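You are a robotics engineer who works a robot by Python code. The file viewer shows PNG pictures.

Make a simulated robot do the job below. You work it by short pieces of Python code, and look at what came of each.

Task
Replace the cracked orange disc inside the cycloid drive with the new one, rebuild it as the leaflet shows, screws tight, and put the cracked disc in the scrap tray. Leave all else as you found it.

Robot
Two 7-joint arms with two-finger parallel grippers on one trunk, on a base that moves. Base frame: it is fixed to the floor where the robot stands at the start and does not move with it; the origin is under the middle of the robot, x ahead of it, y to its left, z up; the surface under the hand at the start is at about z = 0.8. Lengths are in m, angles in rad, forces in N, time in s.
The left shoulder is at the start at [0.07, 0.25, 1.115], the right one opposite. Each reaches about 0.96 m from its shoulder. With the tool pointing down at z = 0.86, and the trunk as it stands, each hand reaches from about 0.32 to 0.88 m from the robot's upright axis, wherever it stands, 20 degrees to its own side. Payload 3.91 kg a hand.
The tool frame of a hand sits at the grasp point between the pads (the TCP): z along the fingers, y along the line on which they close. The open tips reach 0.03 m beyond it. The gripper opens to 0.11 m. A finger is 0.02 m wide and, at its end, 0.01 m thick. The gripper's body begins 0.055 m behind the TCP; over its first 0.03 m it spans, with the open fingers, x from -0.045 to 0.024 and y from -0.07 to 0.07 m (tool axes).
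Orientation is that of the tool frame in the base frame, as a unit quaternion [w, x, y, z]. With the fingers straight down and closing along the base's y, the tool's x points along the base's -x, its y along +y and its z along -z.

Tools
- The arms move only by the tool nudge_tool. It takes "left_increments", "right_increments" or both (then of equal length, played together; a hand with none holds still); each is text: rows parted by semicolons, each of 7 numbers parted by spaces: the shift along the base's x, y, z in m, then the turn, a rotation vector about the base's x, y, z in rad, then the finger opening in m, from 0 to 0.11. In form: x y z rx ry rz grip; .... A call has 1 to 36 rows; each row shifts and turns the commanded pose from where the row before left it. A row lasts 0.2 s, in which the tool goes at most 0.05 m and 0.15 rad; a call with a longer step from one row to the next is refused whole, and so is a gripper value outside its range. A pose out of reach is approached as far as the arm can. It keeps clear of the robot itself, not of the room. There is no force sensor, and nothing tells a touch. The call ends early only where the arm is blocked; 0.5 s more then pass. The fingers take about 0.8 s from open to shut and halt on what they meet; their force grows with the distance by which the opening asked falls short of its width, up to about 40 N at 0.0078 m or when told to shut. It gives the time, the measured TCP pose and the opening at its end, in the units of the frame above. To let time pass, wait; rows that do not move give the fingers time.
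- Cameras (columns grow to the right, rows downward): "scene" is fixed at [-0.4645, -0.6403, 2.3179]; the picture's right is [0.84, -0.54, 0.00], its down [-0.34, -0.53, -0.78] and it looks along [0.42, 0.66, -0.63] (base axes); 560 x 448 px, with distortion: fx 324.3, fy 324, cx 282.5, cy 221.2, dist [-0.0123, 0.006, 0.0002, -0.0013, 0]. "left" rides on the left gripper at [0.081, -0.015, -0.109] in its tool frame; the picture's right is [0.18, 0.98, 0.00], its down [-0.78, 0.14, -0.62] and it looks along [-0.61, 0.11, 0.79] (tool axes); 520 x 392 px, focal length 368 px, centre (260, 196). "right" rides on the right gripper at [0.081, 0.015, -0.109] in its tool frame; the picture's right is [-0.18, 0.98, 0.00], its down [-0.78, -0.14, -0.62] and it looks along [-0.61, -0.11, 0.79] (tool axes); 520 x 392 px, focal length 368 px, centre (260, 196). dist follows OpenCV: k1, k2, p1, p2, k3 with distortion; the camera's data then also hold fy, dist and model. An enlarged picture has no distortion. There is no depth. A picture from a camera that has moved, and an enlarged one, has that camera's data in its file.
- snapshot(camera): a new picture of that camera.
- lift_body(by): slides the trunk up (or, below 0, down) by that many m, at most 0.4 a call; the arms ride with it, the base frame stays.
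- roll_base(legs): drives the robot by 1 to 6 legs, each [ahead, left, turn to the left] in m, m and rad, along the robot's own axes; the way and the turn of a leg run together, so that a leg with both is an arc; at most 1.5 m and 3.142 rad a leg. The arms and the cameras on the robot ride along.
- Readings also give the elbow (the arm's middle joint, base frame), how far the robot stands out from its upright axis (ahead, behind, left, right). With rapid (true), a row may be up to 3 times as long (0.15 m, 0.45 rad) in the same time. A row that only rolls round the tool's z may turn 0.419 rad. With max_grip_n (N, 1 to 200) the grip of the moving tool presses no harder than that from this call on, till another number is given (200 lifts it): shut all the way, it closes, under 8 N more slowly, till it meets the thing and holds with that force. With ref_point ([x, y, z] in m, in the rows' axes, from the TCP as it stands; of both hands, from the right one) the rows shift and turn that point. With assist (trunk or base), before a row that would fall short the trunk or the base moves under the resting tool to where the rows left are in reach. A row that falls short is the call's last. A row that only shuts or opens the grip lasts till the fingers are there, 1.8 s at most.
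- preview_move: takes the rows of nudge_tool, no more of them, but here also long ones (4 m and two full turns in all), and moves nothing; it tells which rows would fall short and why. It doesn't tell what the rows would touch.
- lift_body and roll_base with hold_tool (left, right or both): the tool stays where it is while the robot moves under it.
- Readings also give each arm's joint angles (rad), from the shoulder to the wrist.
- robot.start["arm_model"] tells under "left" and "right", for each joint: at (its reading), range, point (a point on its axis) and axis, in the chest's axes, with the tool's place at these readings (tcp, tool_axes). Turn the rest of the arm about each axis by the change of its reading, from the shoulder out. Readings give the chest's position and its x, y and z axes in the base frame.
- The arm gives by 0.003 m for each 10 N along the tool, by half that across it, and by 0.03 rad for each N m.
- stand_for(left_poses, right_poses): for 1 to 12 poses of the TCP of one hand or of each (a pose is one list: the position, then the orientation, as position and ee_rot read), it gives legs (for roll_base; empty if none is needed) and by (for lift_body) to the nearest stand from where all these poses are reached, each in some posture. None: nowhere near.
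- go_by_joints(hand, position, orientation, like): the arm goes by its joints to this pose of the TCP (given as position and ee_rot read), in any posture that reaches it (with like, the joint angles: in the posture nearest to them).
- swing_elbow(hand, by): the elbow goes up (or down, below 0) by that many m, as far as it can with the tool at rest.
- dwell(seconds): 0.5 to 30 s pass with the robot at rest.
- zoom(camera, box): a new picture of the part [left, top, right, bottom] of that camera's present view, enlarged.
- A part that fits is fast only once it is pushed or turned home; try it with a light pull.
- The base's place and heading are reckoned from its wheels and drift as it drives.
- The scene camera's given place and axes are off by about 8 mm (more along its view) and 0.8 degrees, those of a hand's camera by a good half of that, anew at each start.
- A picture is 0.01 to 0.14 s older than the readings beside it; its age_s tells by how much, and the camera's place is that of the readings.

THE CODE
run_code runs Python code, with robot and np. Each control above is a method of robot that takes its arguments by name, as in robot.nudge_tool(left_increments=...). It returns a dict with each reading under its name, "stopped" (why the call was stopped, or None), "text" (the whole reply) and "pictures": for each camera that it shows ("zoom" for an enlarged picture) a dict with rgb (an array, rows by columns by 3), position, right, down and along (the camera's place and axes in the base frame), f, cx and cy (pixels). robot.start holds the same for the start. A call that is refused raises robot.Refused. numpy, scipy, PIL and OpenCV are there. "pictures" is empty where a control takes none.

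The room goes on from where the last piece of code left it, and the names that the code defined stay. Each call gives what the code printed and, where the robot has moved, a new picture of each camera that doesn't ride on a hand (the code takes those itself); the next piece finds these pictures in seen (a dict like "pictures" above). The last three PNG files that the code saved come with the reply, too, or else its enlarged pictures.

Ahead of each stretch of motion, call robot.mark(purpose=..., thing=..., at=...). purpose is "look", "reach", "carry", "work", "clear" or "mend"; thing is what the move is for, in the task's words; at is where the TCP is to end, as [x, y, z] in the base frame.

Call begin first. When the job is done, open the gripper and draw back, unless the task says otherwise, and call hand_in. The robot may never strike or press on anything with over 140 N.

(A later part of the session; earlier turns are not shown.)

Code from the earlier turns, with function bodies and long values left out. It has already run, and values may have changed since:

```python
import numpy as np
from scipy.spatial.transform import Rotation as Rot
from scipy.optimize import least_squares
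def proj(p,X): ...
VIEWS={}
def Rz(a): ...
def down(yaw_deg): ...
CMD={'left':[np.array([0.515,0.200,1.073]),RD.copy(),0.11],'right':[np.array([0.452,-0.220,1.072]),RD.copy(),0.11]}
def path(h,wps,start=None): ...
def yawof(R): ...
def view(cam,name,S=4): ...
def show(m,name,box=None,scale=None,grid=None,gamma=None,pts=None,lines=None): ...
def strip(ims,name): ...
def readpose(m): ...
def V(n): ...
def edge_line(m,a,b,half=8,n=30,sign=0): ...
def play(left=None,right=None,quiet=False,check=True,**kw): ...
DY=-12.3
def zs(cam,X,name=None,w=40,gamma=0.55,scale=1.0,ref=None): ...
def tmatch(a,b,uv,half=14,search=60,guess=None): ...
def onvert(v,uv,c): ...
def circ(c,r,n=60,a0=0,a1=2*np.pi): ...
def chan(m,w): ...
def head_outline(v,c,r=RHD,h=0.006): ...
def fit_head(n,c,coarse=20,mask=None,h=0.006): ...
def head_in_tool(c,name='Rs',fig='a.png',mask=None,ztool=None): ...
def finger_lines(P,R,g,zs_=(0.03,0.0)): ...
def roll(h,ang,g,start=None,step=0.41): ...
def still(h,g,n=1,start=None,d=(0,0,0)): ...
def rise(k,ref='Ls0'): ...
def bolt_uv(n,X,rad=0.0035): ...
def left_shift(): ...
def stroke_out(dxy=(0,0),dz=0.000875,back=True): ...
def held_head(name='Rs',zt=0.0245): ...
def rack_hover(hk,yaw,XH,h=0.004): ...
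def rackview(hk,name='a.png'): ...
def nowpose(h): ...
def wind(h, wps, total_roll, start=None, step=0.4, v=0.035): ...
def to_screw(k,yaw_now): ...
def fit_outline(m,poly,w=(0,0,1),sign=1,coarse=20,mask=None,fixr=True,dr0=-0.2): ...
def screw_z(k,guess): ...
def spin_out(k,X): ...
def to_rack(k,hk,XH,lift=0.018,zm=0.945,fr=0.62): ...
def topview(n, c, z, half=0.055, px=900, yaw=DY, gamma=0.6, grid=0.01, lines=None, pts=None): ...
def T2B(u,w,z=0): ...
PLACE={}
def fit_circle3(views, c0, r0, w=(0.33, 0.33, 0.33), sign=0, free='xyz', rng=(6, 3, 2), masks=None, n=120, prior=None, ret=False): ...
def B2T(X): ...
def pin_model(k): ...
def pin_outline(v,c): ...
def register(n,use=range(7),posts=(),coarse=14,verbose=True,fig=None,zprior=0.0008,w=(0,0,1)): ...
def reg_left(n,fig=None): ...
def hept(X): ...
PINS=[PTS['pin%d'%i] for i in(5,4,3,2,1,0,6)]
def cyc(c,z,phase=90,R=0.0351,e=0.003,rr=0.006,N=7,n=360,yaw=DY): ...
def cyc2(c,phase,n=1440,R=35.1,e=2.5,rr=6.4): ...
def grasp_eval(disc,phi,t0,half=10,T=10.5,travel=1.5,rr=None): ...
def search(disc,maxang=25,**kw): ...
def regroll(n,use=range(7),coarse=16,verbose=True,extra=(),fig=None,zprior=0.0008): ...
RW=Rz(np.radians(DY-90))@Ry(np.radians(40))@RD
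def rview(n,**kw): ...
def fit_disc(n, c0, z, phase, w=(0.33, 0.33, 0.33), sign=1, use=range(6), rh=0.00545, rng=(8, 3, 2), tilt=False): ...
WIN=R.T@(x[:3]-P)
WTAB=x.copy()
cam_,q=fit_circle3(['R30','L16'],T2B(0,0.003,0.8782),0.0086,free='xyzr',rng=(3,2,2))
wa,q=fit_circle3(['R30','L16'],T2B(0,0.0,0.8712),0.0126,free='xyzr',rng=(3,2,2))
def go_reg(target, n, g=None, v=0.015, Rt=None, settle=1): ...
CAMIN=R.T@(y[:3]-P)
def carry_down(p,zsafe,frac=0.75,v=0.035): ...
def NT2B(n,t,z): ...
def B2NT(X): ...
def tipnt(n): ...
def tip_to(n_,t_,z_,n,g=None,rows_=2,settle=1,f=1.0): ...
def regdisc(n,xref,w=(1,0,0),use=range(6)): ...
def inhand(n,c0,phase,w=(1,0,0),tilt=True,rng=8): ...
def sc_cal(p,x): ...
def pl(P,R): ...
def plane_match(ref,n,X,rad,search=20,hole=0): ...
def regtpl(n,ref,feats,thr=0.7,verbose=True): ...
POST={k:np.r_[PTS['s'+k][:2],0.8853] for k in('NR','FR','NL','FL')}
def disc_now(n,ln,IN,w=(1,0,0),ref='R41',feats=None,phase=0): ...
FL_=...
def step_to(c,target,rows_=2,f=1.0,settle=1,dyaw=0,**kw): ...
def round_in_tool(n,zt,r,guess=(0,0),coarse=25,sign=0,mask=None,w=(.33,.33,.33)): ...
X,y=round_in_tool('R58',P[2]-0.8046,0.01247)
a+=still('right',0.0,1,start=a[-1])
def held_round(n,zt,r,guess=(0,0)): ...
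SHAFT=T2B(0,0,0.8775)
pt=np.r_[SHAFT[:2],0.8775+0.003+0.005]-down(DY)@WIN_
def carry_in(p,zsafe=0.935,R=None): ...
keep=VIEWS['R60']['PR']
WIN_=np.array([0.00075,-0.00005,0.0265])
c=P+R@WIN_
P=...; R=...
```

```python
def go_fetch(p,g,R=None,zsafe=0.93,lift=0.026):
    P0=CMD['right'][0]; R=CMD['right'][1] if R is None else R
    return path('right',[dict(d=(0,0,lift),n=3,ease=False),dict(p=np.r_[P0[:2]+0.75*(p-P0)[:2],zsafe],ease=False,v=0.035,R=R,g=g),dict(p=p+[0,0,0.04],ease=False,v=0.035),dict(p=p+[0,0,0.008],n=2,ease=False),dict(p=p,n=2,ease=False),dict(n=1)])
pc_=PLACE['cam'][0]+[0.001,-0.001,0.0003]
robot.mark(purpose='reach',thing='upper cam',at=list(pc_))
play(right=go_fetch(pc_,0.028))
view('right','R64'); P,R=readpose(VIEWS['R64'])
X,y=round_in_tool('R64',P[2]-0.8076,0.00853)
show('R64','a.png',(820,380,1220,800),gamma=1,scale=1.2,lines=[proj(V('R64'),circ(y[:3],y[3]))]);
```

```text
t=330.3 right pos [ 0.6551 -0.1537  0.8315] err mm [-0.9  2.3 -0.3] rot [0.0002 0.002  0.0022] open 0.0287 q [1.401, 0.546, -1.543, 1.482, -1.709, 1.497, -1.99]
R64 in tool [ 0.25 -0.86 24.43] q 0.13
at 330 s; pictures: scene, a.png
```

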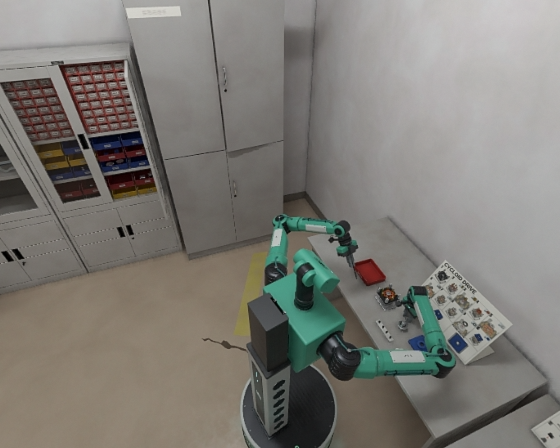

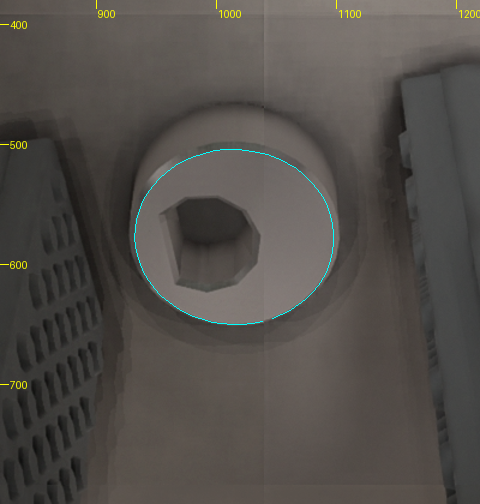

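```python
a=still('right',0.022,1,d=R@np.array([X[0],X[1],0])*[.7,.7,0]); a+=still('right',0.0,1,start=a[-1]); play(right=a)
view('right','R65'); CIN=held_round('R65',0.0243,0.00853)
pt=T2B(0,0.0025,0.8775+0.0025+0.008)-down(DY)@CIN+[0.001,-0.0018,0]
robot.mark(purpose='carry',thing='upper cam',at=list(pt-[0,0,0.0095]))
play(right=carry_in(pt))
view('right','R66'); CIN=held_round('R66',0.0243,0.00853)
FD=[('pin%d'%k,PINS[k],0.0026,0) for k in range(7)]+[('post'+k,POST[k],0.0075,0) for k in('NR','FR')]
P,R=regtpl('R66','R31',FD); c=P+R@CIN; print('cam',B2T(c)*1000,'yaw',yawof(R))
strip([topview('R66',c,c[2],half=0.011,px=520,grid=0.002,gamma=.9),topview('R32',cam_[:3]+(VIEWS['R32']['PR'][0]+VIEWS['R32']['PR'][1]@CAMIN-cam_[:3]),cam_[2],half=0.011,px=520,grid=0.002,gamma=.9)],'a.png')
```

```text
t=331.4 right pos [ 0.6557 -0.1546  0.8317] err mm [-0.   2.  -0.1] rot [-0.0016  0.0042  0.0022] open 0.0167 q [1.401, 0.546, -1.543, 1.482, -1.707, 1.499, -1.991]
R65 in tool [ 0.02 -0.05 24.3 ] q 0.30
  with depth by size [ 0.26  0.04 23.86] q 0.31
t=334.1 right pos [ 0.6479 -0.0078  0.9106] err mm [-0.9  1.4 -1.3] rot [-0.0013  0.0062  0.0002] open 0.0167 q [1.508, 0.251, -1.499, 1.363, -1.639, 1.614, -1.82]
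R66 in tool [-0.02 -0.07 24.3 ] q 0.29
  with depth by size [ 0.3  -0.01 23.7 ] q 0.27
R66 corr [ 0.2   0.46  0.1  -0.27  0.08  0.83] [('pin0', 0.96, 0.0, 0.1), ('pin4', 0.98, -0.0, -0.1), ('pin5', 0.97, 0.0, -0.0), ('pin6', 0.98, -0.1, 0.0), ('postNR', 0.99, 0.0, 0.0)]
cam [  0.6151   2.066  887.4018] yaw -12.272643130006278
at 334 s; pictures: scene, a.png
```

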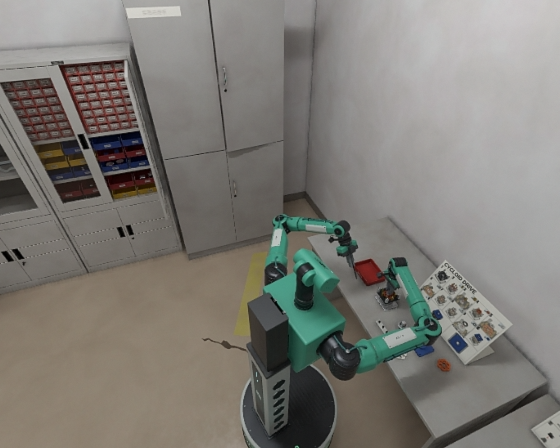

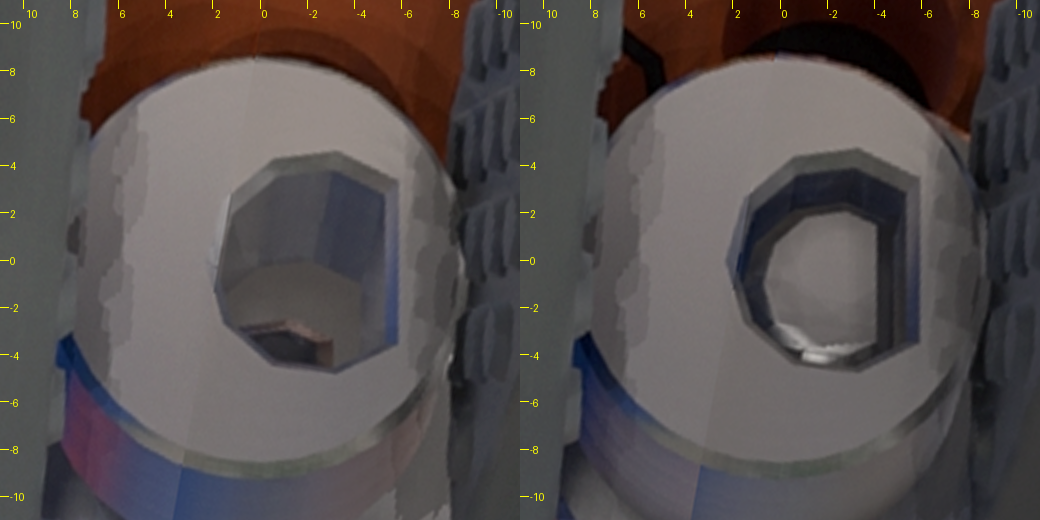

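```python
CIN=np.array([0.00015,-0.00003,0.0240]); c=P+R@CIN
step_to(c,T2B(0,0.00255,0.8848),rows_=1,f=0.65)
view('right','R67'); P,R=regtpl('R67','R31',FD); c=P+R@CIN; print('cam',B2T(c)*1000)
topview('R67',c,c[2],half=0.011,px=520,grid=0.002,gamma=.9).save('a.png')
```

```text
t=334.8 right pos [ 0.6473 -0.0058  0.908 ] err mm [-1.1  3.  -1.6] rot [-0.0013  0.0062  0.0002] open 0.0167 q [1.504, 0.25, -1.501, 1.363, -1.642, 1.611, -1.819]
R67 corr [ 0.24  0.06  0.04 -0.06  0.07  0.26] [('pin4', 0.97, 0.0, -0.1), ('pin5', 0.99, -0.0, 0.1), ('pin6', 0.97, 0.0, -0.0), ('postNR', 0.99, -0.0, 0.0)]
cam [ -0.2069   2.9326 884.6479]
at 335 s; pictures: scene, a.png
```

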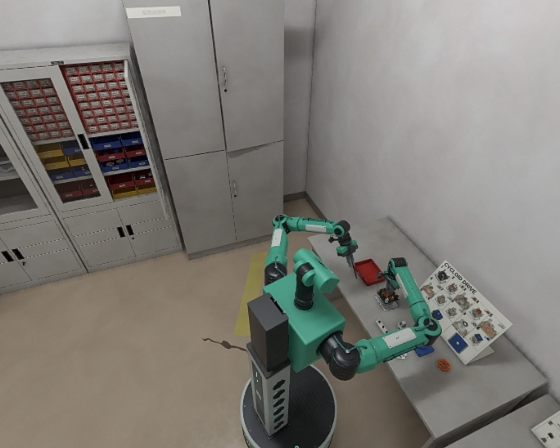

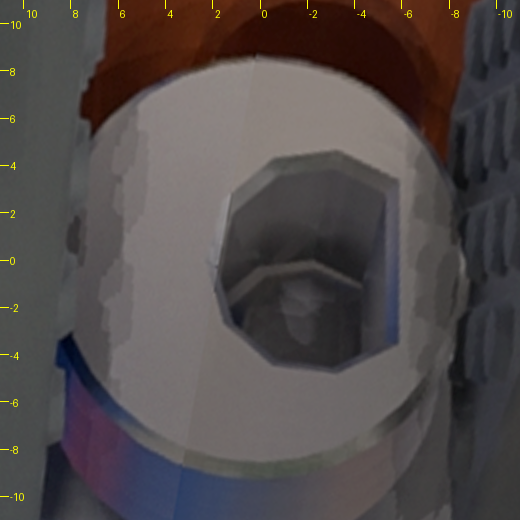

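```python
play(right=path('right',[dict(d=(0,-0.0001,-0.0075),n=4,ease=False),dict(n=1)]))
view('right','R68'); P,R=regtpl('R68','R31',FD); c=P+R@CIN; print('cam',B2T(c)*1000)
if c[2]<0.8793:
    robot.mark(purpose='clear',thing='upper cam',at=list(P+[0,0,0.03]))
    play(right=still('right',0.025,1))
    view('right','R69'); P,R=regtpl('R69','R31',FD)
    y,q=fit_circle3(['R69'],cam_[:3],0.00853,free='xyz',rng=(8,3,2)); print(B2T(y)*1000,q); CAM2=y
    topview('R69',y,y[2],half=0.014,px=520,grid=0.002,gamma=.9).save('a.png')
```

```text
t=335.9 right pos [ 0.6468 -0.0066  0.9024] err mm [-1.6  2.3  0.3] rot [-0.0013  0.0062  0.0002] open 0.0167 q [1.497, 0.251, -1.504, 1.363, -1.648, 1.602, -1.82]
R68 corr [ 0.25  0.11  0.2   0.17 -0.01 -0.41] [('pin4', 0.98, 0.0, 0.0), ('pin5', 0.99, 0.0, 0.1), ('pin6', 0.97, -0.1, -0.2), ('postNR', 0.99, 0.0, 0.0)]
cam [ -0.1386   2.4046 879.0532]
t=337.5 right pos [ 0.6467 -0.0075  0.9018] err mm [-1.7  1.4 -0.3] rot [-0.004   0.0004  0.0002] open 0.0247 q [1.497, 0.253, -1.51, 1.368, -1.655, 1.602, -1.817]
R69 corr [-0.2   0.58 -0.2   0.15  0.06  0.5 ] [('pin0', 0.94, 0.2, 0.0), ('pin4', 0.98, 0.1, 0.0), ('pin5', 0.98, -0.1, 0.0), ('pin6', 0.98, -0.1, -0.1), ('postNR', 0.99, -0.0, 0.0)]
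[  0.0753   2.4842 878.7818] 0.1527617260008275
at 337 s; pictures: scene, a.png
```

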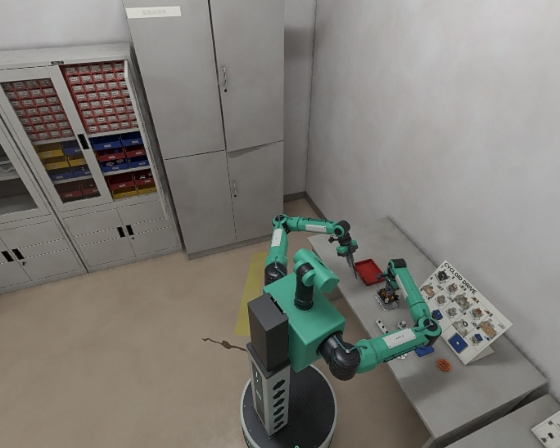

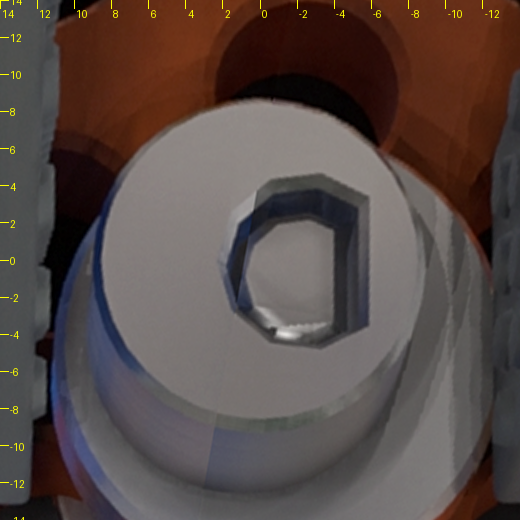

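```python
pw2=PLACE['white'][0]
robot.mark(purpose='reach',thing='white disc',at=list(pw2))
Rh=Rot.from_rotvec(0.62*Rot.from_matrix(RW@down(DY).T).as_rotvec()).as_matrix()@down(DY)
play(right=path('right',[dict(d=(0,0,0.028),n=3,ease=False),dict(p=(0.535,-0.185,0.935),R=Rh,g=0.05,ease=False,w=0.145),dict(p=pw2+[0,0,0.03],R=RW,g=0.068,ease=False,w=0.145),dict(p=pw2+[0,0,0.008],n=2,ease=False),dict(n=1)]))
view('right','R70'); P,R=readpose(VIEWS['R70']); X,x=inhand('R70',R.T@(WTAB[:3]-P),-0.3,w=(.33,.33,.33),tilt=False,rng=25); print(WIN*1000)
show('R70','a.png',(500,100,1500,1000),gamma=.9,scale=.6)
```

```text
t=342.3 right pos [ 0.4631 -0.2941  0.8382] err mm [ 0.6  0.3 -0.4] rot [-0.0023 -0.0065  0.0012] open 0.0684 q [1.007, 1.382, -1.318, 2.105, -1.292, 0.834, -0.88]
R70 disc [-119.2197 -294.8028  807.0838] phase -0.35 [] res 0.2 q [0.52 0.48 0.44 0.41 0.49 0.44]
   in tool [-2.57  0.2  38.22] phase-yaw 29.27
[ 2.9612  0.0004 33.4135]
at 342 s; pictures: scene, a.png
```

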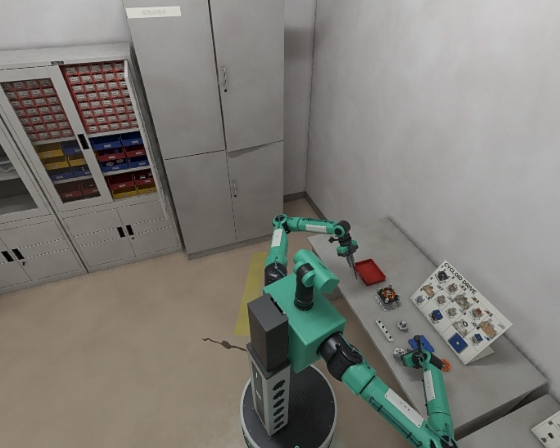

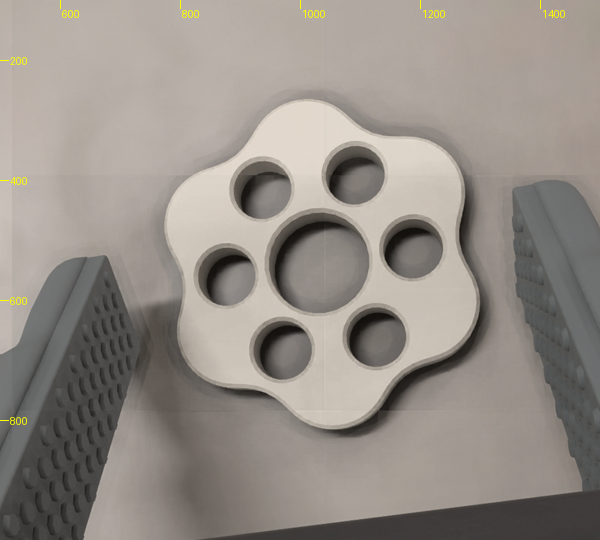

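```python
d=R@(X-WIN)+[0,0,0.0004]; print(d*1000)
a=still('right',0.062,2,d=d); a+=still('right',0.062,1,start=a[-1]); play(right=a)
view('right','R71'); X,x=inhand('R71',WIN,-0.3,w=(.33,.33,.33),tilt=False,rng=16); P,R=readpose(VIEWS['R71']); d=R@(X-WIN); print(d*1000)
if np.abs(d).max()<0.002:
    play(right=still('right',0.0,1,d=d*0.6))
    view('right','R72'); WIN2,x=inhand('R72',WIN,-0.3,w=(.33,.33,.33),rng=16)
show('R71','a.png',(500,100,1500,1000),gamma=.9,scale=.5)
```

```text
[-0.0022 -1.1645 -6.8335]
t=343.1 right pos [ 0.4615 -0.2937  0.8332] err mm [-1.   1.8  1.4] rot [ 0.0016 -0.0042  0.002 ] open 0.0621 q [0.995, 1.381, -1.323, 2.098, -1.293, 0.824, -0.89]
R71 disc [-119.5477 -293.9042  807.9727] phase -0.39 [] res 0.06 q [0.12 0.12 0.11 0.1  0.11 0.15]
   in tool [ 1.75  0.85 33.88] phase-yaw 29.38
[ 0.6959 -0.7957 -1.1363]
t=343.6 right pos [ 0.4621 -0.2947  0.8301] err mm [-0.8  1.3 -1. ] rot [ 0.0026 -0.0035  0.004 ] open 0.0551 q [0.993, 1.381, -1.323, 2.094, -1.288, 0.824, -0.897]
R72 disc [-119.024  -294.4799  806.6167] phase -0.60 [-0.0005  0.0013] res 0.03 q [0.11 0.1  0.1  0.14 0.11 0.1 ]
   in tool [ 2.35  0.07 33.74] phase-yaw 29.15
at 344 s; pictures: scene, a.png
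```

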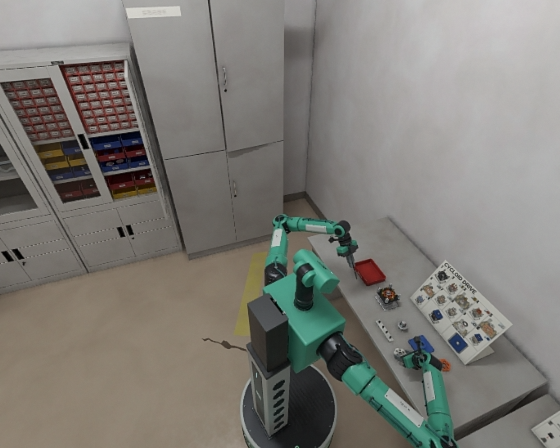

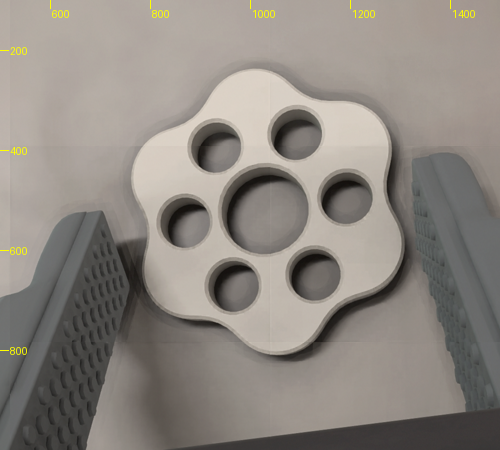

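```python
RW2=Rz(np.radians(0.55))@RW; WT=T2B(0.00005,0.0025,0.8778); PW2=WT-RW2@WIN2
robot.mark(purpose='carry',thing='white disc',at=list(PW2))
P0=CMD['right'][0]
play(right=path('right',[dict(d=(0.002,0.002,0.03),n=2,ease=False),dict(p=np.r_[P0[:2]+0.3*(PW2-P0)[:2],0.925],ease=False,v=0.035,R=RW2),dict(p=np.r_[P0[:2]+0.95*(PW2-P0)[:2],0.93],ease=False,v=0.035),dict(p=PW2+[0,0,0.02],n=2,ease=False),dict(p=PW2+[0,0,0.0115],n=2,ease=False),dict(n=1)]))
FW=[('pin%d'%k,PINS[k],0.0026,0) for k in range(7)]+[('post'+k,POST[k],0.0075,0) for k in POST]
GW=(.33,.33,.33)
view('right','R73'); WIN2,c,ph=disc_now('R73',None,WIN2,w=GW,ref='R24',feats=FW)
show('R73','a.png',(500,100,1500,1000),gamma=.8,scale=.7)
```

```text
t=348.0 right pos [ 0.6421 -0.0289  0.9138] err mm [-0.7  1.4  0.2] rot [-0.0016 -0.0005 -0.0002] open 0.0548 q [1.302, 0.581, -1.33, 1.639, -1.532, 1.019, -0.41]
R73 disc [ -0.775    3.4591 889.3182] phase -0.15 [-0.0022 -0.0037] res 0.09 q [0.13 0.09 0.11 0.14 0.17 0.13]
   in tool [ 2.38  0.05 33.72] phase-yaw 29.26
R73 corr [ 0.18 -0.47 -0.22  0.04 -0.02  1.85] [('pin0', 0.98, 0.1, -0.1), ('pin1', 0.98, 0.0, -0.1), ('pin3', 0.96, -0.2, 0.1), ('pin4', 0.93, 0.4, 0.6), ('postNL', 0.99, -0.3, -0.2), ('postFL', 1.0, 0.1, -0.1)]
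   right cam: disc [ -0.54   3.04 889.1 ] phase -0.04
at 348 s; pictures: scene, a.png
```

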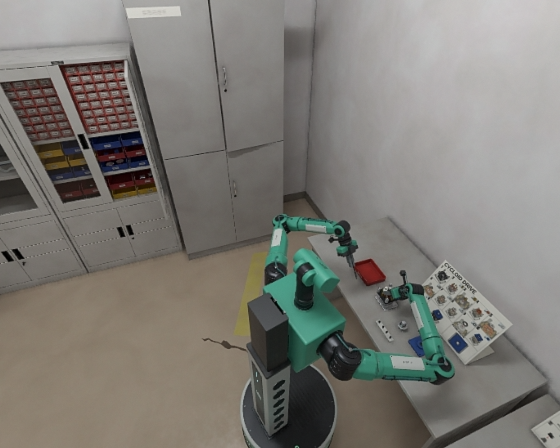

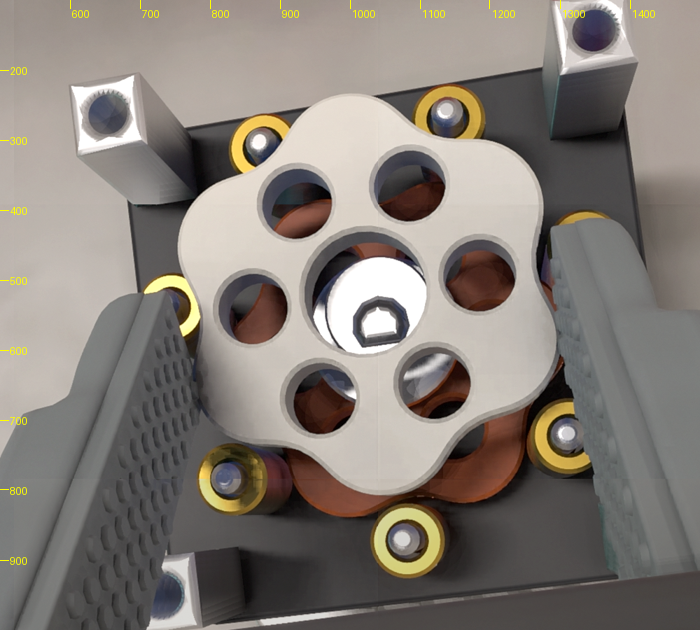

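```python
step_to(c,T2B(0.0001,0.0025,0.8848),rows_=1,f=0.65)
view('right','R74'); WIN2,c,ph=disc_now('R74',None,WIN2,w=GW,ref='R24',feats=FW)
show('R74','a.png',(500,100,1500,1000),gamma=.8,scale=.5)
```

```text
t=348.6 right pos [ 0.6421 -0.0299  0.9092] err mm [-1.   0.8 -0.1] rot [-0.0016 -0.0005 -0.0002] open 0.0548 q [1.297, 0.581, -1.333, 1.637, -1.534, 1.014, -0.415]
R74 disc [ -0.636    2.7933 884.9985] phase -0.15 [-0.0037 -0.0045] res 0.06 q [0.13 0.1  0.09 0.11 0.15 0.13]
   in tool [ 2.4   0.06 33.69] phase-yaw 29.28
R74 corr [ 0.66 -0.42 -0.52  0.14 -0.17  2.04] [('pin0', 0.98, 0.1, -0.0), ('pin1', 0.98, -0.0, -0.1), ('pin3', 0.99, -0.1, -0.1), ('pin4', 0.96, 0.1, 0.4), ('pin6', 0.71, 0.1, -0.0), ('postNL', 1.0, -0.2, -0.1), ('postFL', 1.0, 0.0, -0.1)]
   right cam: disc [  0.06   2.52 884.48] phase -0.03
at 349 s; pictures: scene, a.png
```

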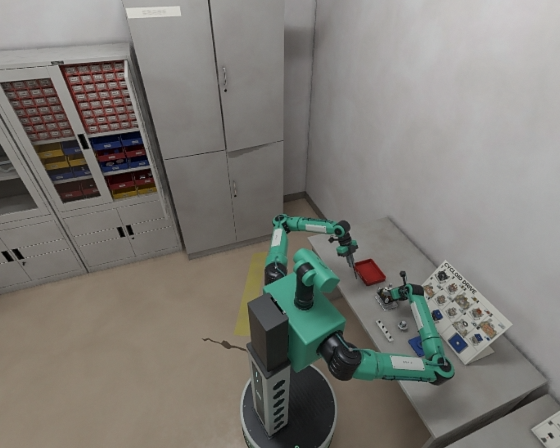

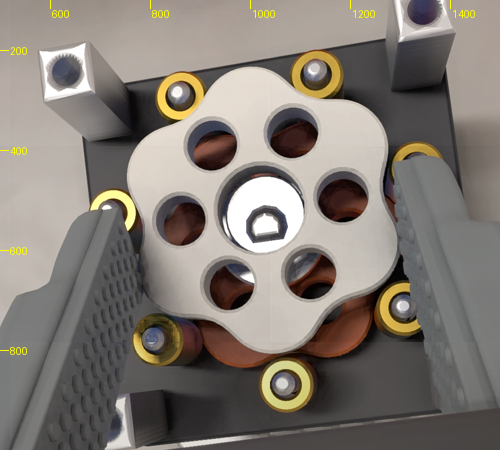

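```python
play(right=path('right',[dict(d=(0,0,-0.0072),n=4,ease=False),dict(n=1)]))
view('right','R75'); _,c,ph=disc_now('R75',None,WIN2,w=GW,ref='R25',feats=FW)
if c[2]<0.8790:
    robot.mark(purpose='clear',thing='white disc',at=list(CMD['right'][0]+[0,0,0.03]))
    play(right=still('right',0.064,1))
    view('right','R76'); regtpl('R76','R25',FW); xw=fit_disc('R76',WT,0.8778,0,tilt=True)
    show('R76','a.png',(500,100,1500,1000),gamma=.8,scale=.7)
```

```text
t=349.7 right pos [ 0.6417 -0.0287  0.9029] err mm [-1.4  2.   0.8] rot [-0.0019 -0.0031 -0.0012] open 0.0548 q [1.286, 0.581, -1.337, 1.637, -1.543, 1.005, -0.415]
R75 disc [ -0.8331   3.2575 878.3204] phase -0.27 [-0.0018 -0.0038] res 0.05 q [0.13 0.11 0.1  0.13 0.15 0.12]
   in tool [ 2.39  0.06 33.71] phase-yaw 29.18
R75 corr [-0.06 -0.48 -0.38  0.13  0.49  2.92] [('pin0', 0.99, 0.1, -0.1), ('pin1', 0.95, 0.4, -0.3), ('pin2', 0.75, -0.1, 0.3), ('pin3', 1.0, -0.1, -0.1), ('pin4', 0.96, -0.1, 0.3), ('pin5', 0.95, -0.0, 0.0), ('postNL', 1.0, -0.2, -0.2), ('postFL', 1.0, -0.1, 0.0)]
   right cam: disc [ -0.87   2.78 877.94] phase -0.13
t=350.4 right pos [ 0.6417 -0.0288  0.9028] err mm [-1.4  1.9  0.7] rot [-0.0016 -0.0005 -0.0002] open 0.064 q [1.286, 0.579, -1.337, 1.637, -1.541, 1.005, -0.417]
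R76 corr [-0.05 -0.5  -0.31 -0.15 -0.2   2.17] [('pin0', 0.99, 0.2, -0.2), ('pin1', 0.99, -0.0, -0.2), ('pin2', 0.9, -0.0, 0.4), ('pin3', 0.99, -0.2, -0.1), ('pin4', 0.95, -0.1, 0.5), ('pin5', 0.97, 0.0, -0.1), ('pin6', 0.96, 0.3, 0.0), ('postNR', 0.93, -0.1, -0.8), ('postFR', 0.95, 0.7, 0.6), ('postNL', 0.99, -0.2, -0.0), ('postFL', 0.99, -0.3, -0.1)]
R76 disc [ -0.7456   2.6491 877.907 ] phase -0.09 [ 0.     -0.0017] res 0.03 q [0.13 0.11 0.11 0.11 0.13 0.1 ]
at 350 s; pictures: scene, a.png
```

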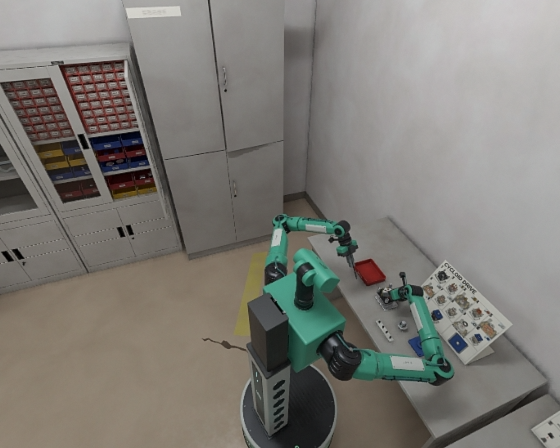

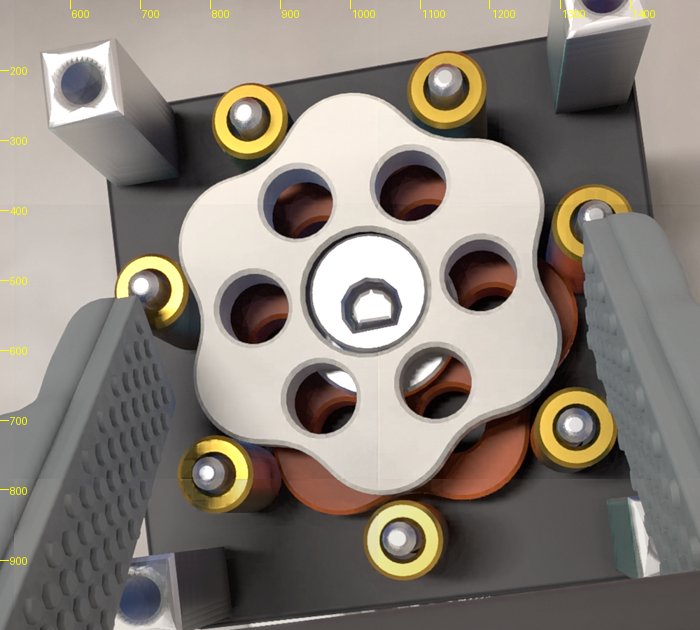

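```python
pf2=np.array([0.5912,-0.1762,0.8657])
robot.mark(purpose='reach',thing='output flange',at=list(pf2))
play(right=path('right',[dict(d=(0,0,0.024),n=3,ease=False),dict(p=(0.597,-0.16,0.93),R=down(DY),g=0.04,w=0.145),dict(p=pf2+[0,0,0.02],g=0.032,v=0.03,ease=False),dict(p=pf2,n=3,ease=False),dict(n=1)]))
view('right','R77'); P,R=readpose(VIEWS['R77'])
X,y=round_in_tool('R77',P[2]-0.8485,0.0091)
show('R77','a.png',(700,200,1400,800),gamma=.9,scale=.9,lines=[proj(V('R77'),circ(y[:3],y[3]))]);
```

```text
t=355.2 right pos [ 0.5911 -0.1759  0.8664] err mm [-0.1  0.3  0.7] rot [-0.0018  0.0022 -0.0018] open 0.0319 q [1.426, 0.686, -1.525, 1.747, -1.691, 1.546, -1.866]
R77 in tool [-0.57 -0.11 17.48] q 0.76
at 355 s; pictures: scene, a.png
```

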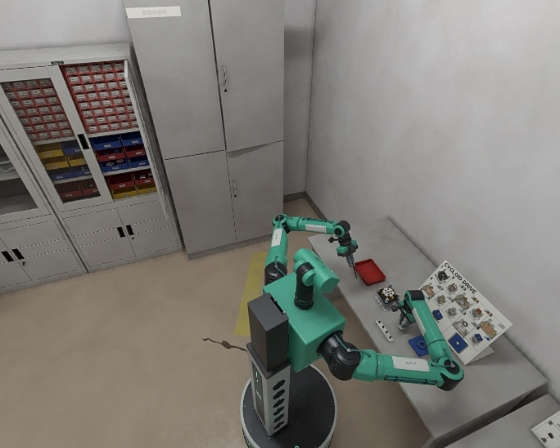

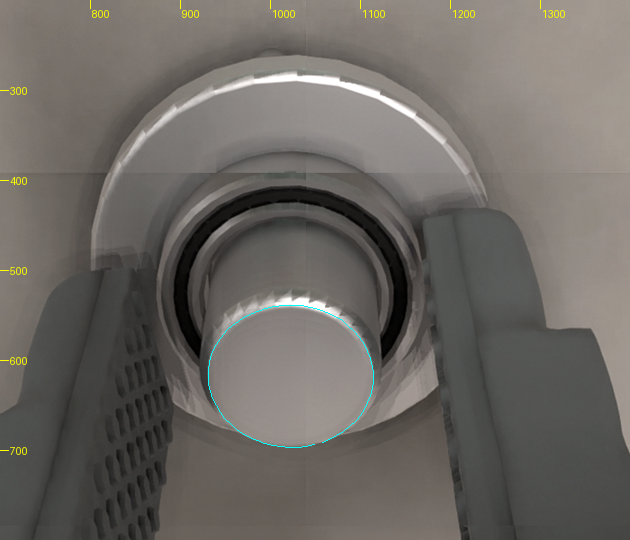

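```python
play(right=still('right',0.0,1,d=R@np.array([X[0],X[1],0])*[.5,.5,0]),max_grip_n=35)
view('right','R78'); FIN=held_round('R78',0.0175,0.0091)
pt=T2B(-0.0001,0.0003,0.9470)+[0.001,-0.0015,0]
robot.mark(purpose='carry',thing='output flange with its bearing',at=list(pt-[0,0,0.022]))
P0=CMD['right'][0]
play(right=path('right',[dict(d=(0,0,0.025),n=2,ease=False),dict(p=np.r_[P0[:2]+0.25*(pt-P0)[:2],0.962],ease=False,v=0.035),dict(p=np.r_[P0[:2]+0.95*(pt-P0)[:2],0.964],ease=False,v=0.035),dict(p=pt,n=3,ease=False),dict(n=1)]))
view('right','R79'); view('left','L20'); regtpl('L20','L15',FL_)
P,R=regtpl('R79','R20',FD+[('postFL',POST['FL'],0.0075,0)]); print(B2T(P)*1000)
def flange_pins(P,R,X,ph=0):
    c=P+R@X; return [c+Rz(np.radians(DY+ph+60*k))@[0.01755,0,0]-[0,0,0.0485] for k in range(6)]
fp=flange_pins(P,R,FIN)
Ls=[circ(p,0.0025) for p in fp]
show('L20','a.png',(1420,340,1700,540),gamma=.8,lines=[proj(V('L20'),L) for L in Ls])
show('R79','b.png',(700,100,1400,700),gamma=.8,scale=1.2,lines=[proj(V('R79'),L) for L in Ls[3:4]]);
```

```text
t=356.2 right pos [ 0.5911 -0.176   0.8665] err mm [-0.4  0.3  0.8] rot [0.0024 0.0038 0.0002] open 0.0188 q [1.424, 0.688, -1.524, 1.747, -1.689, 1.543, -1.868]
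R78 in tool [-0.98 -0.06 17.5 ] q 0.74
  with depth by size [-1.88 -0.38 18.87] q 0.54
t=359.0 right pos [ 0.6476 -0.0084  0.9456] err mm [-0.4  2.5 -1.4] rot [0.0024 0.0038 0.0002] open 0.0188 q [1.566, 0.257, -1.494, 1.368, -1.59, 1.641, -1.815]
L20 corr [ 0.61 -0.57  0.19 -0.34 -0.34 -0.06] [('postNL', 0.94, 0.0, 0.1), ('postFL', 0.98, -0.0, -0.0), ('postNR', 0.97, 0.0, -0.2), ('bNR', 0.97, -0.0, 0.1), ('bNL', 0.99, -0.0, 0.0)]
R79 corr [ 0.45 -0.43 -0.5  -0.06  0.09  0.33] [('pin0', 0.97, -0.0, -0.1), ('pin3', 0.98, 0.1, -0.1), ('pin4', 0.98, 0.0, -0.0), ('pin5', 0.98, -0.0, -0.1), ('pin6', 0.98, 0.1, 0.1), ('postNR', 0.99, -0.0, 0.1), ('postFL', 0.98, -0.2, 0.1)]
[  1.4482   0.4569 945.723 ]
at 359 s; pictures: scene, a.png, b.png
```

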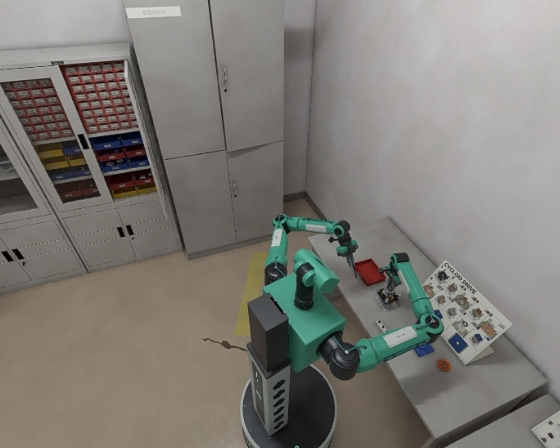

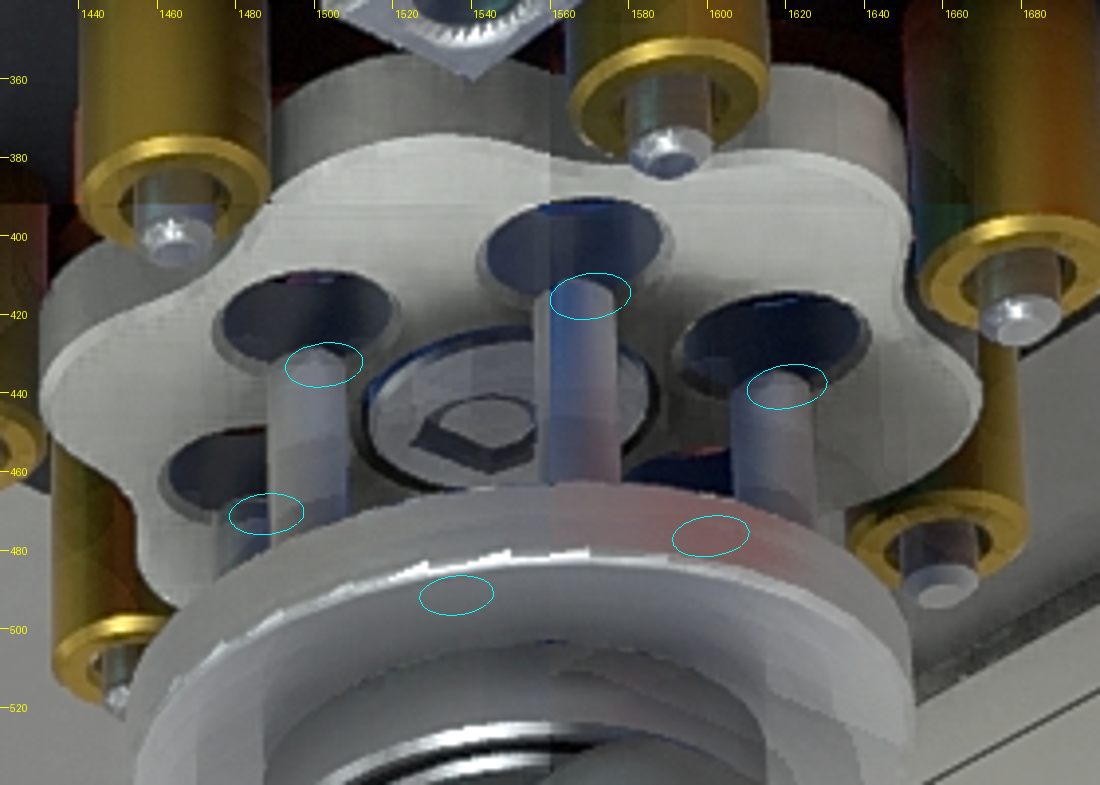

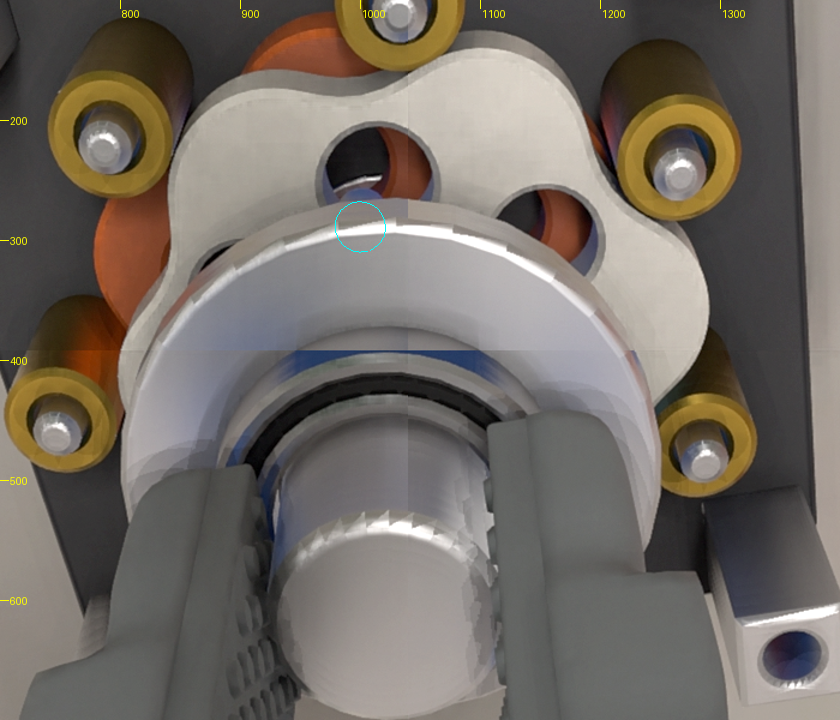

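```python
keep=VIEWS['R79']['PR']
FIN,y=round_in_tool('R79',0.0175,0.0091,guess=(-0.001,0),coarse=6); print(B2T(y)*1000)
# compare with the view at the first lift, where the flange's pose was known
print(tmatch('R20','R79',(1030,295),half=60,search=25),tmatch('R20','R79',(1025,440),half=60,search=25))
vl=V('L20'); obs=[]
for k,(ul,ur,v0,v1) in {3:(1488,1508.3,436,462),2:(1556.6,1577.8,420,455),1:(1606,1627.2,443,462)}.items():
    A=edge_line(VIEWS['L20'],(ul,v0),(ul+.4,v1),half=3,n=12); B=edge_line(VIEWS['L20'],(ur,v0),(ur+.4,v1),half=3,n=12)
    obs.append((k,(A[0]+B[0])/2)); print(k,A[0],B[0])
vr=V('R79')
def res(x):
    o=[]
    for k,uv in obs:
        c=T2B(x[0]+0.01755*np.cos(np.radians(x[2]+60*k)),x[1]+0.01755*np.sin(np.radians(x[2]+60*k)),0.885); X=onvert(vl,uv,c); e=(X-c)[:2]; o.append(np.linalg.norm(e)*np.sign(e[0])/0.0001)
    t=B2T(y); o+=[(x[0]-t[0])/0.0004,(x[1]-t[1])/0.00015]
    return o
s=least_squares(res,[0.002,0.0005,0],x_scale=[.001,.001,1]); print(s.x,s.fun)
```

```text
R79 in tool [-0.97 -0.14 17.5 ] q 0.70
[  2.3308   0.3402 928.2184]
(array([1030.4671,  293.5881]), np.float32(0.9035079)) (array([1019.8007,  438.4897]), np.float32(0.94493943))
3 [1488.0676  451.1298] [1508.537   447.3445]
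2 [1556.0979  438.1445] [1577.355   437.1891]
1 [1606.1062  451.8108] [1626.7462  452.5138]
[ 0.0016  0.0002 -0.023 ] [ 0.0595  0.165  -0.9567 -1.9304 -0.8268]
at 359 s; pictures: none, as the robot has not moved
```

```python
P,R=keep; c=T2B(0.0016,0.00025,0.8797); FPIN=R.T@(c-P); print(FPIN)
step_to(c,T2B(-0.0001,0.0003,0.8675),rows_=3,f=0.8)
view('right','R80'); P,R=regtpl('R80','R19',FD+[('postFL',POST['FL'],0.0075,0)]); c=P+R@FPIN; print('pins',B2T(c)*1000)
zs('left',T2B(0,0,0.88),scale=1.2).save('b.png')
```

```text
[-0.0005 -0.0003  0.066 ]
t=360.2 right pos [ 0.6471 -0.0087  0.9336] err mm [ 0.4  1.9 -1.2] rot [0.0044 0.0035 0.0002] open 0.0188 q [1.552, 0.26, -1.503, 1.377, -1.6, 1.627, -1.81]
R80 corr [ 0.03  0.19  0.09 -0.3  -0.09  0.62] [('pin0', 0.96, 0.1, 0.2), ('pin3', 0.99, 0.1, 0.0), ('pin4', 0.98, -0.2, -0.0), ('pin5', 0.98, 0.0, -0.1), ('pin6', 0.99, 0.0, 0.1), ('postNR', 0.99, 0.0, -0.1), ('postFL', 0.95, -0.1, -0.1)]
pins [  0.2075   0.3571 867.9591]
at 360 s; pictures: scene, b.png
```

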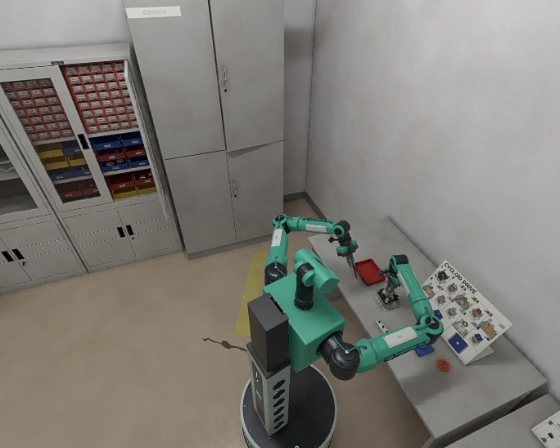

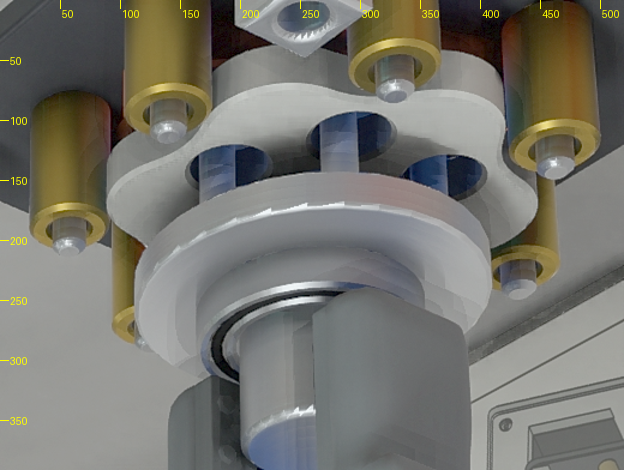

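```python
play(right=path('right',[dict(d=(-0.0001,0,-0.0093),n=4,ease=False),dict(n=1)]))
view('right','R81'); P,R=regtpl('R81','R19',FD+[('postFL',POST['FL'],0.0075,0)]); c=P+R@FPIN; print('pins',B2T(c)*1000,'shaft top',B2T(P+R@FIN)*1000)
if c[2]<0.8608:
    robot.mark(purpose='clear',thing='output flange',at=list(P+[0,0,0.03]))
    play(right=still('right',0.032,1))
    view('right','R82'); P,R=regtpl('R82','R18',FD+[('postFL',POST['FL'],0.0075,0)])
    strip([show('R18',None,(750,250,1350,750),gamma=.8,scale=.9),show('R82',None,(750,250,1350,750),gamma=.8,scale=.9)],'a.png')
```

```text
t=361.3 right pos [ 0.6446 -0.0083  0.9259] err mm [-2.   2.3  0.4] rot [0.0044 0.0035 0.0002] open 0.0188 q [1.541, 0.262, -1.508, 1.382, -1.609, 1.616, -1.808]
R81 corr [ 1.03  0.17 -0.56 -0.39 -0.19  1.06] [('pin0', 0.97, 0.1, 0.2), ('pin3', 0.99, 0.0, 0.1), ('pin4', 0.98, -0.2, -0.1), ('pin5', 0.98, 0.0, -0.1), ('pin6', 0.99, 0.0, 0.0), ('postNR', 0.99, -0.0, 0.0), ('postFL', 0.95, -0.0, -0.0)]
pins [ -0.6241  -0.0577 859.0862] shaft top [  0.0941  -0.0103 907.6048]
t=361.9 right pos [ 0.6451 -0.0083  0.9259] err mm [-1.5  2.3  0.4] rot [0.0026 0.0058 0.0002] open 0.0319 q [1.541, 0.26, -1.51, 1.379, -1.609, 1.616, -1.81]
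R82 corr [ 0.25 -1.68  0.2   0.06 -0.68 -0.15] [('pin0', 0.89, 0.3, 0.3), ('pin1', 0.73, 0.4, -0.1), ('pin2', 0.98, 0.1, -0.0), ('pin3', 0.87, 0.3, 1.4), ('pin4', 0.98, -0.1, -0.5), ('pin5', 0.99, -0.1, -0.3), ('pin6', 0.99, -0.1, -0.1), ('postNR', 0.99, -0.0, -0.0), ('postFL', 0.92, -2.7, 0.1)]
at 362 s; pictures: scene, a.png
```

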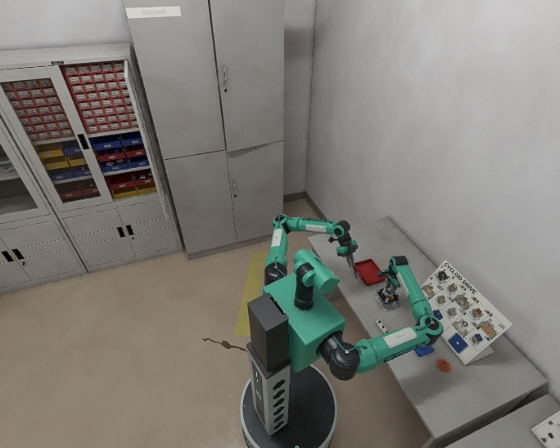

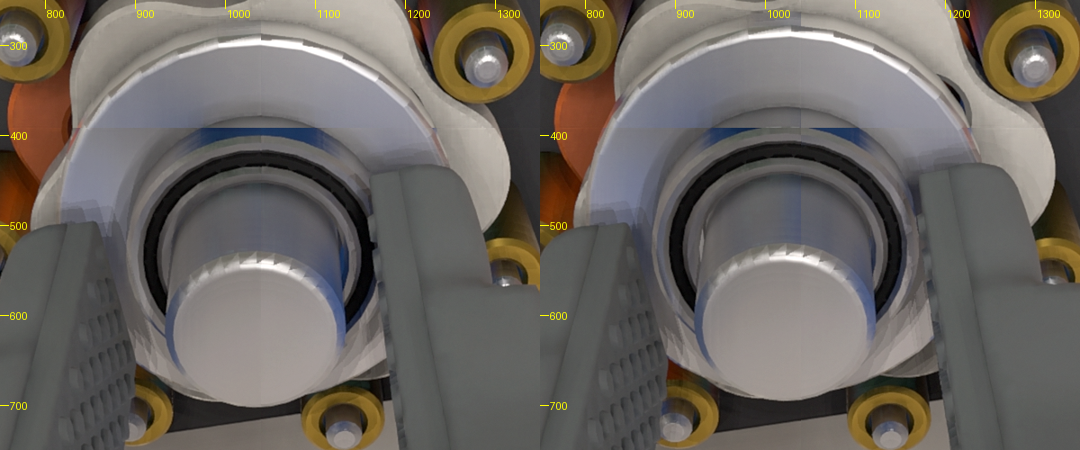

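```python
regtpl('R82','R19',FD+[('postFL',POST['FL'],0.0075,0)],verbose=False)
pcv=np.array([0.5905,-0.3005,0.8310])
robot.mark(purpose='reach',thing='blue cover',at=list(pcv))
play(right=path('right',[dict(d=(0,0,0.022),n=2,ease=False),dict(p=(0.61,-0.20,0.935),g=0.11,ease=False),dict(p=pcv+[0,0,0.04],ease=False),dict(p=pcv+[0,0,0.012],n=2,ease=False),dict(n=1)]))
view('left','L21'); regtpl('L21','L15',FL_,verbose=False); regtpl('L13','L15',FL_,verbose=False)
for a_,b_ in(('R17','L13'),('R82','L21')):
    y,q=fit_circle3([a_,b_],T2B(0,0.0015 if a_=='R17' else 0,0.908),0.009,free='xyzr',rng=(4,2,2)); print('shaft',B2T(y)*1000,y[3]*1000,q)
    y,q=fit_circle3([a_,b_],np.r_[y[:2],0.8905],0.0140,free='xyzr',rng=(3,2,2),sign=1); print('bearing seal',B2T(y)*1000,y[3]*1000,q)
strip([show('L13',None,(1420,340,1690,580),gamma=.8,scale=2),show('L21',None,(1420,340,1690,580),gamma=.8,scale=2)],'b.png')
def fit_cover(n,c0,yaw0,coarse=20,use=range(4),tilt=False):
    pts=[]; v=V(n)
    offs=[np.array([a*0.03905,b*0.03905,0]) for a,b in((-1,-1),(-1,1),(1,1),(1,-1))]
    for k in use:
        c=np.array(c0)+Rz(np.radians(yaw0))@offs[k]; o=proj(v,circ(c,0.0038))
        if o[:,1].min()<2: continue
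        s,dr,q,p=fit_outline(VIEWS[n],o,w=(0,0,1),sign=0,coarse=coarse,dr0=0,fixr=False); pts.append((k,proj(v,c)+s,q,dr,p))
    s=least_squares(lambda x:np.concatenate([proj(v,x[:3]+Rz(np.radians(x[3]))@offs[k])-uv for k,uv,q,dr,p in pts]),np.r_[c0,yaw0],x_scale=[.001,.001,.001,1])
    print(n,'cover',B2T(s.x)*1000,'yaw-DY %.2f'%(s.x[3]-DY),'res',np.round(s.fun,1),[(round(p[2],2),round(p[3],1)) for p in pts]); return s.x,[p[4] for p in pts]
view('right','R83')
xc,Ls=fit_cover('R83',[0.5905,-0.3005,0.8072],DY)
show('R83','a.png',(300,0,1700,1000),gamma=.8,scale=.7,lines=Ls);
```

```text
t=365.0 right pos [ 0.59   -0.3008  0.8423] err mm [-0.5 -0.3 -0.7] rot [ 0.002  -0.0002  0.0002] open 0.11 q [1.398, 0.927, -1.539, 1.749, -1.693, 1.48, -2.101]
shaft [  0.184    1.5161 907.9483] 9.073876701049974 0.17438157265390608
bearing seal [  0.1496   1.9412 890.391 ] 14.102863415536493 0.22806581689255664
shaft [  0.1975   0.0521 907.4935] 9.021822348593767 0.5658607436029492
bearing seal [  0.2087  -0.1799 889.9011] 13.953302889595154 0.5258162414214123
R83 cover [   5.5743 -296.6027  807.3674] yaw-DY -0.21 res [ 0.5  2.5  1.7 -1.6 -1.6 -0.6 -1.4 -0.4] [(np.float64(0.98), np.float64(0.2)), (np.float64(0.91), np.float64(-0.2)), (np.float64(0.29), np.float64(-1.4)), (np.float64(0.19), np.float64(-1.4))]
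at 365 s; pictures: scene, b.png, a.png
```

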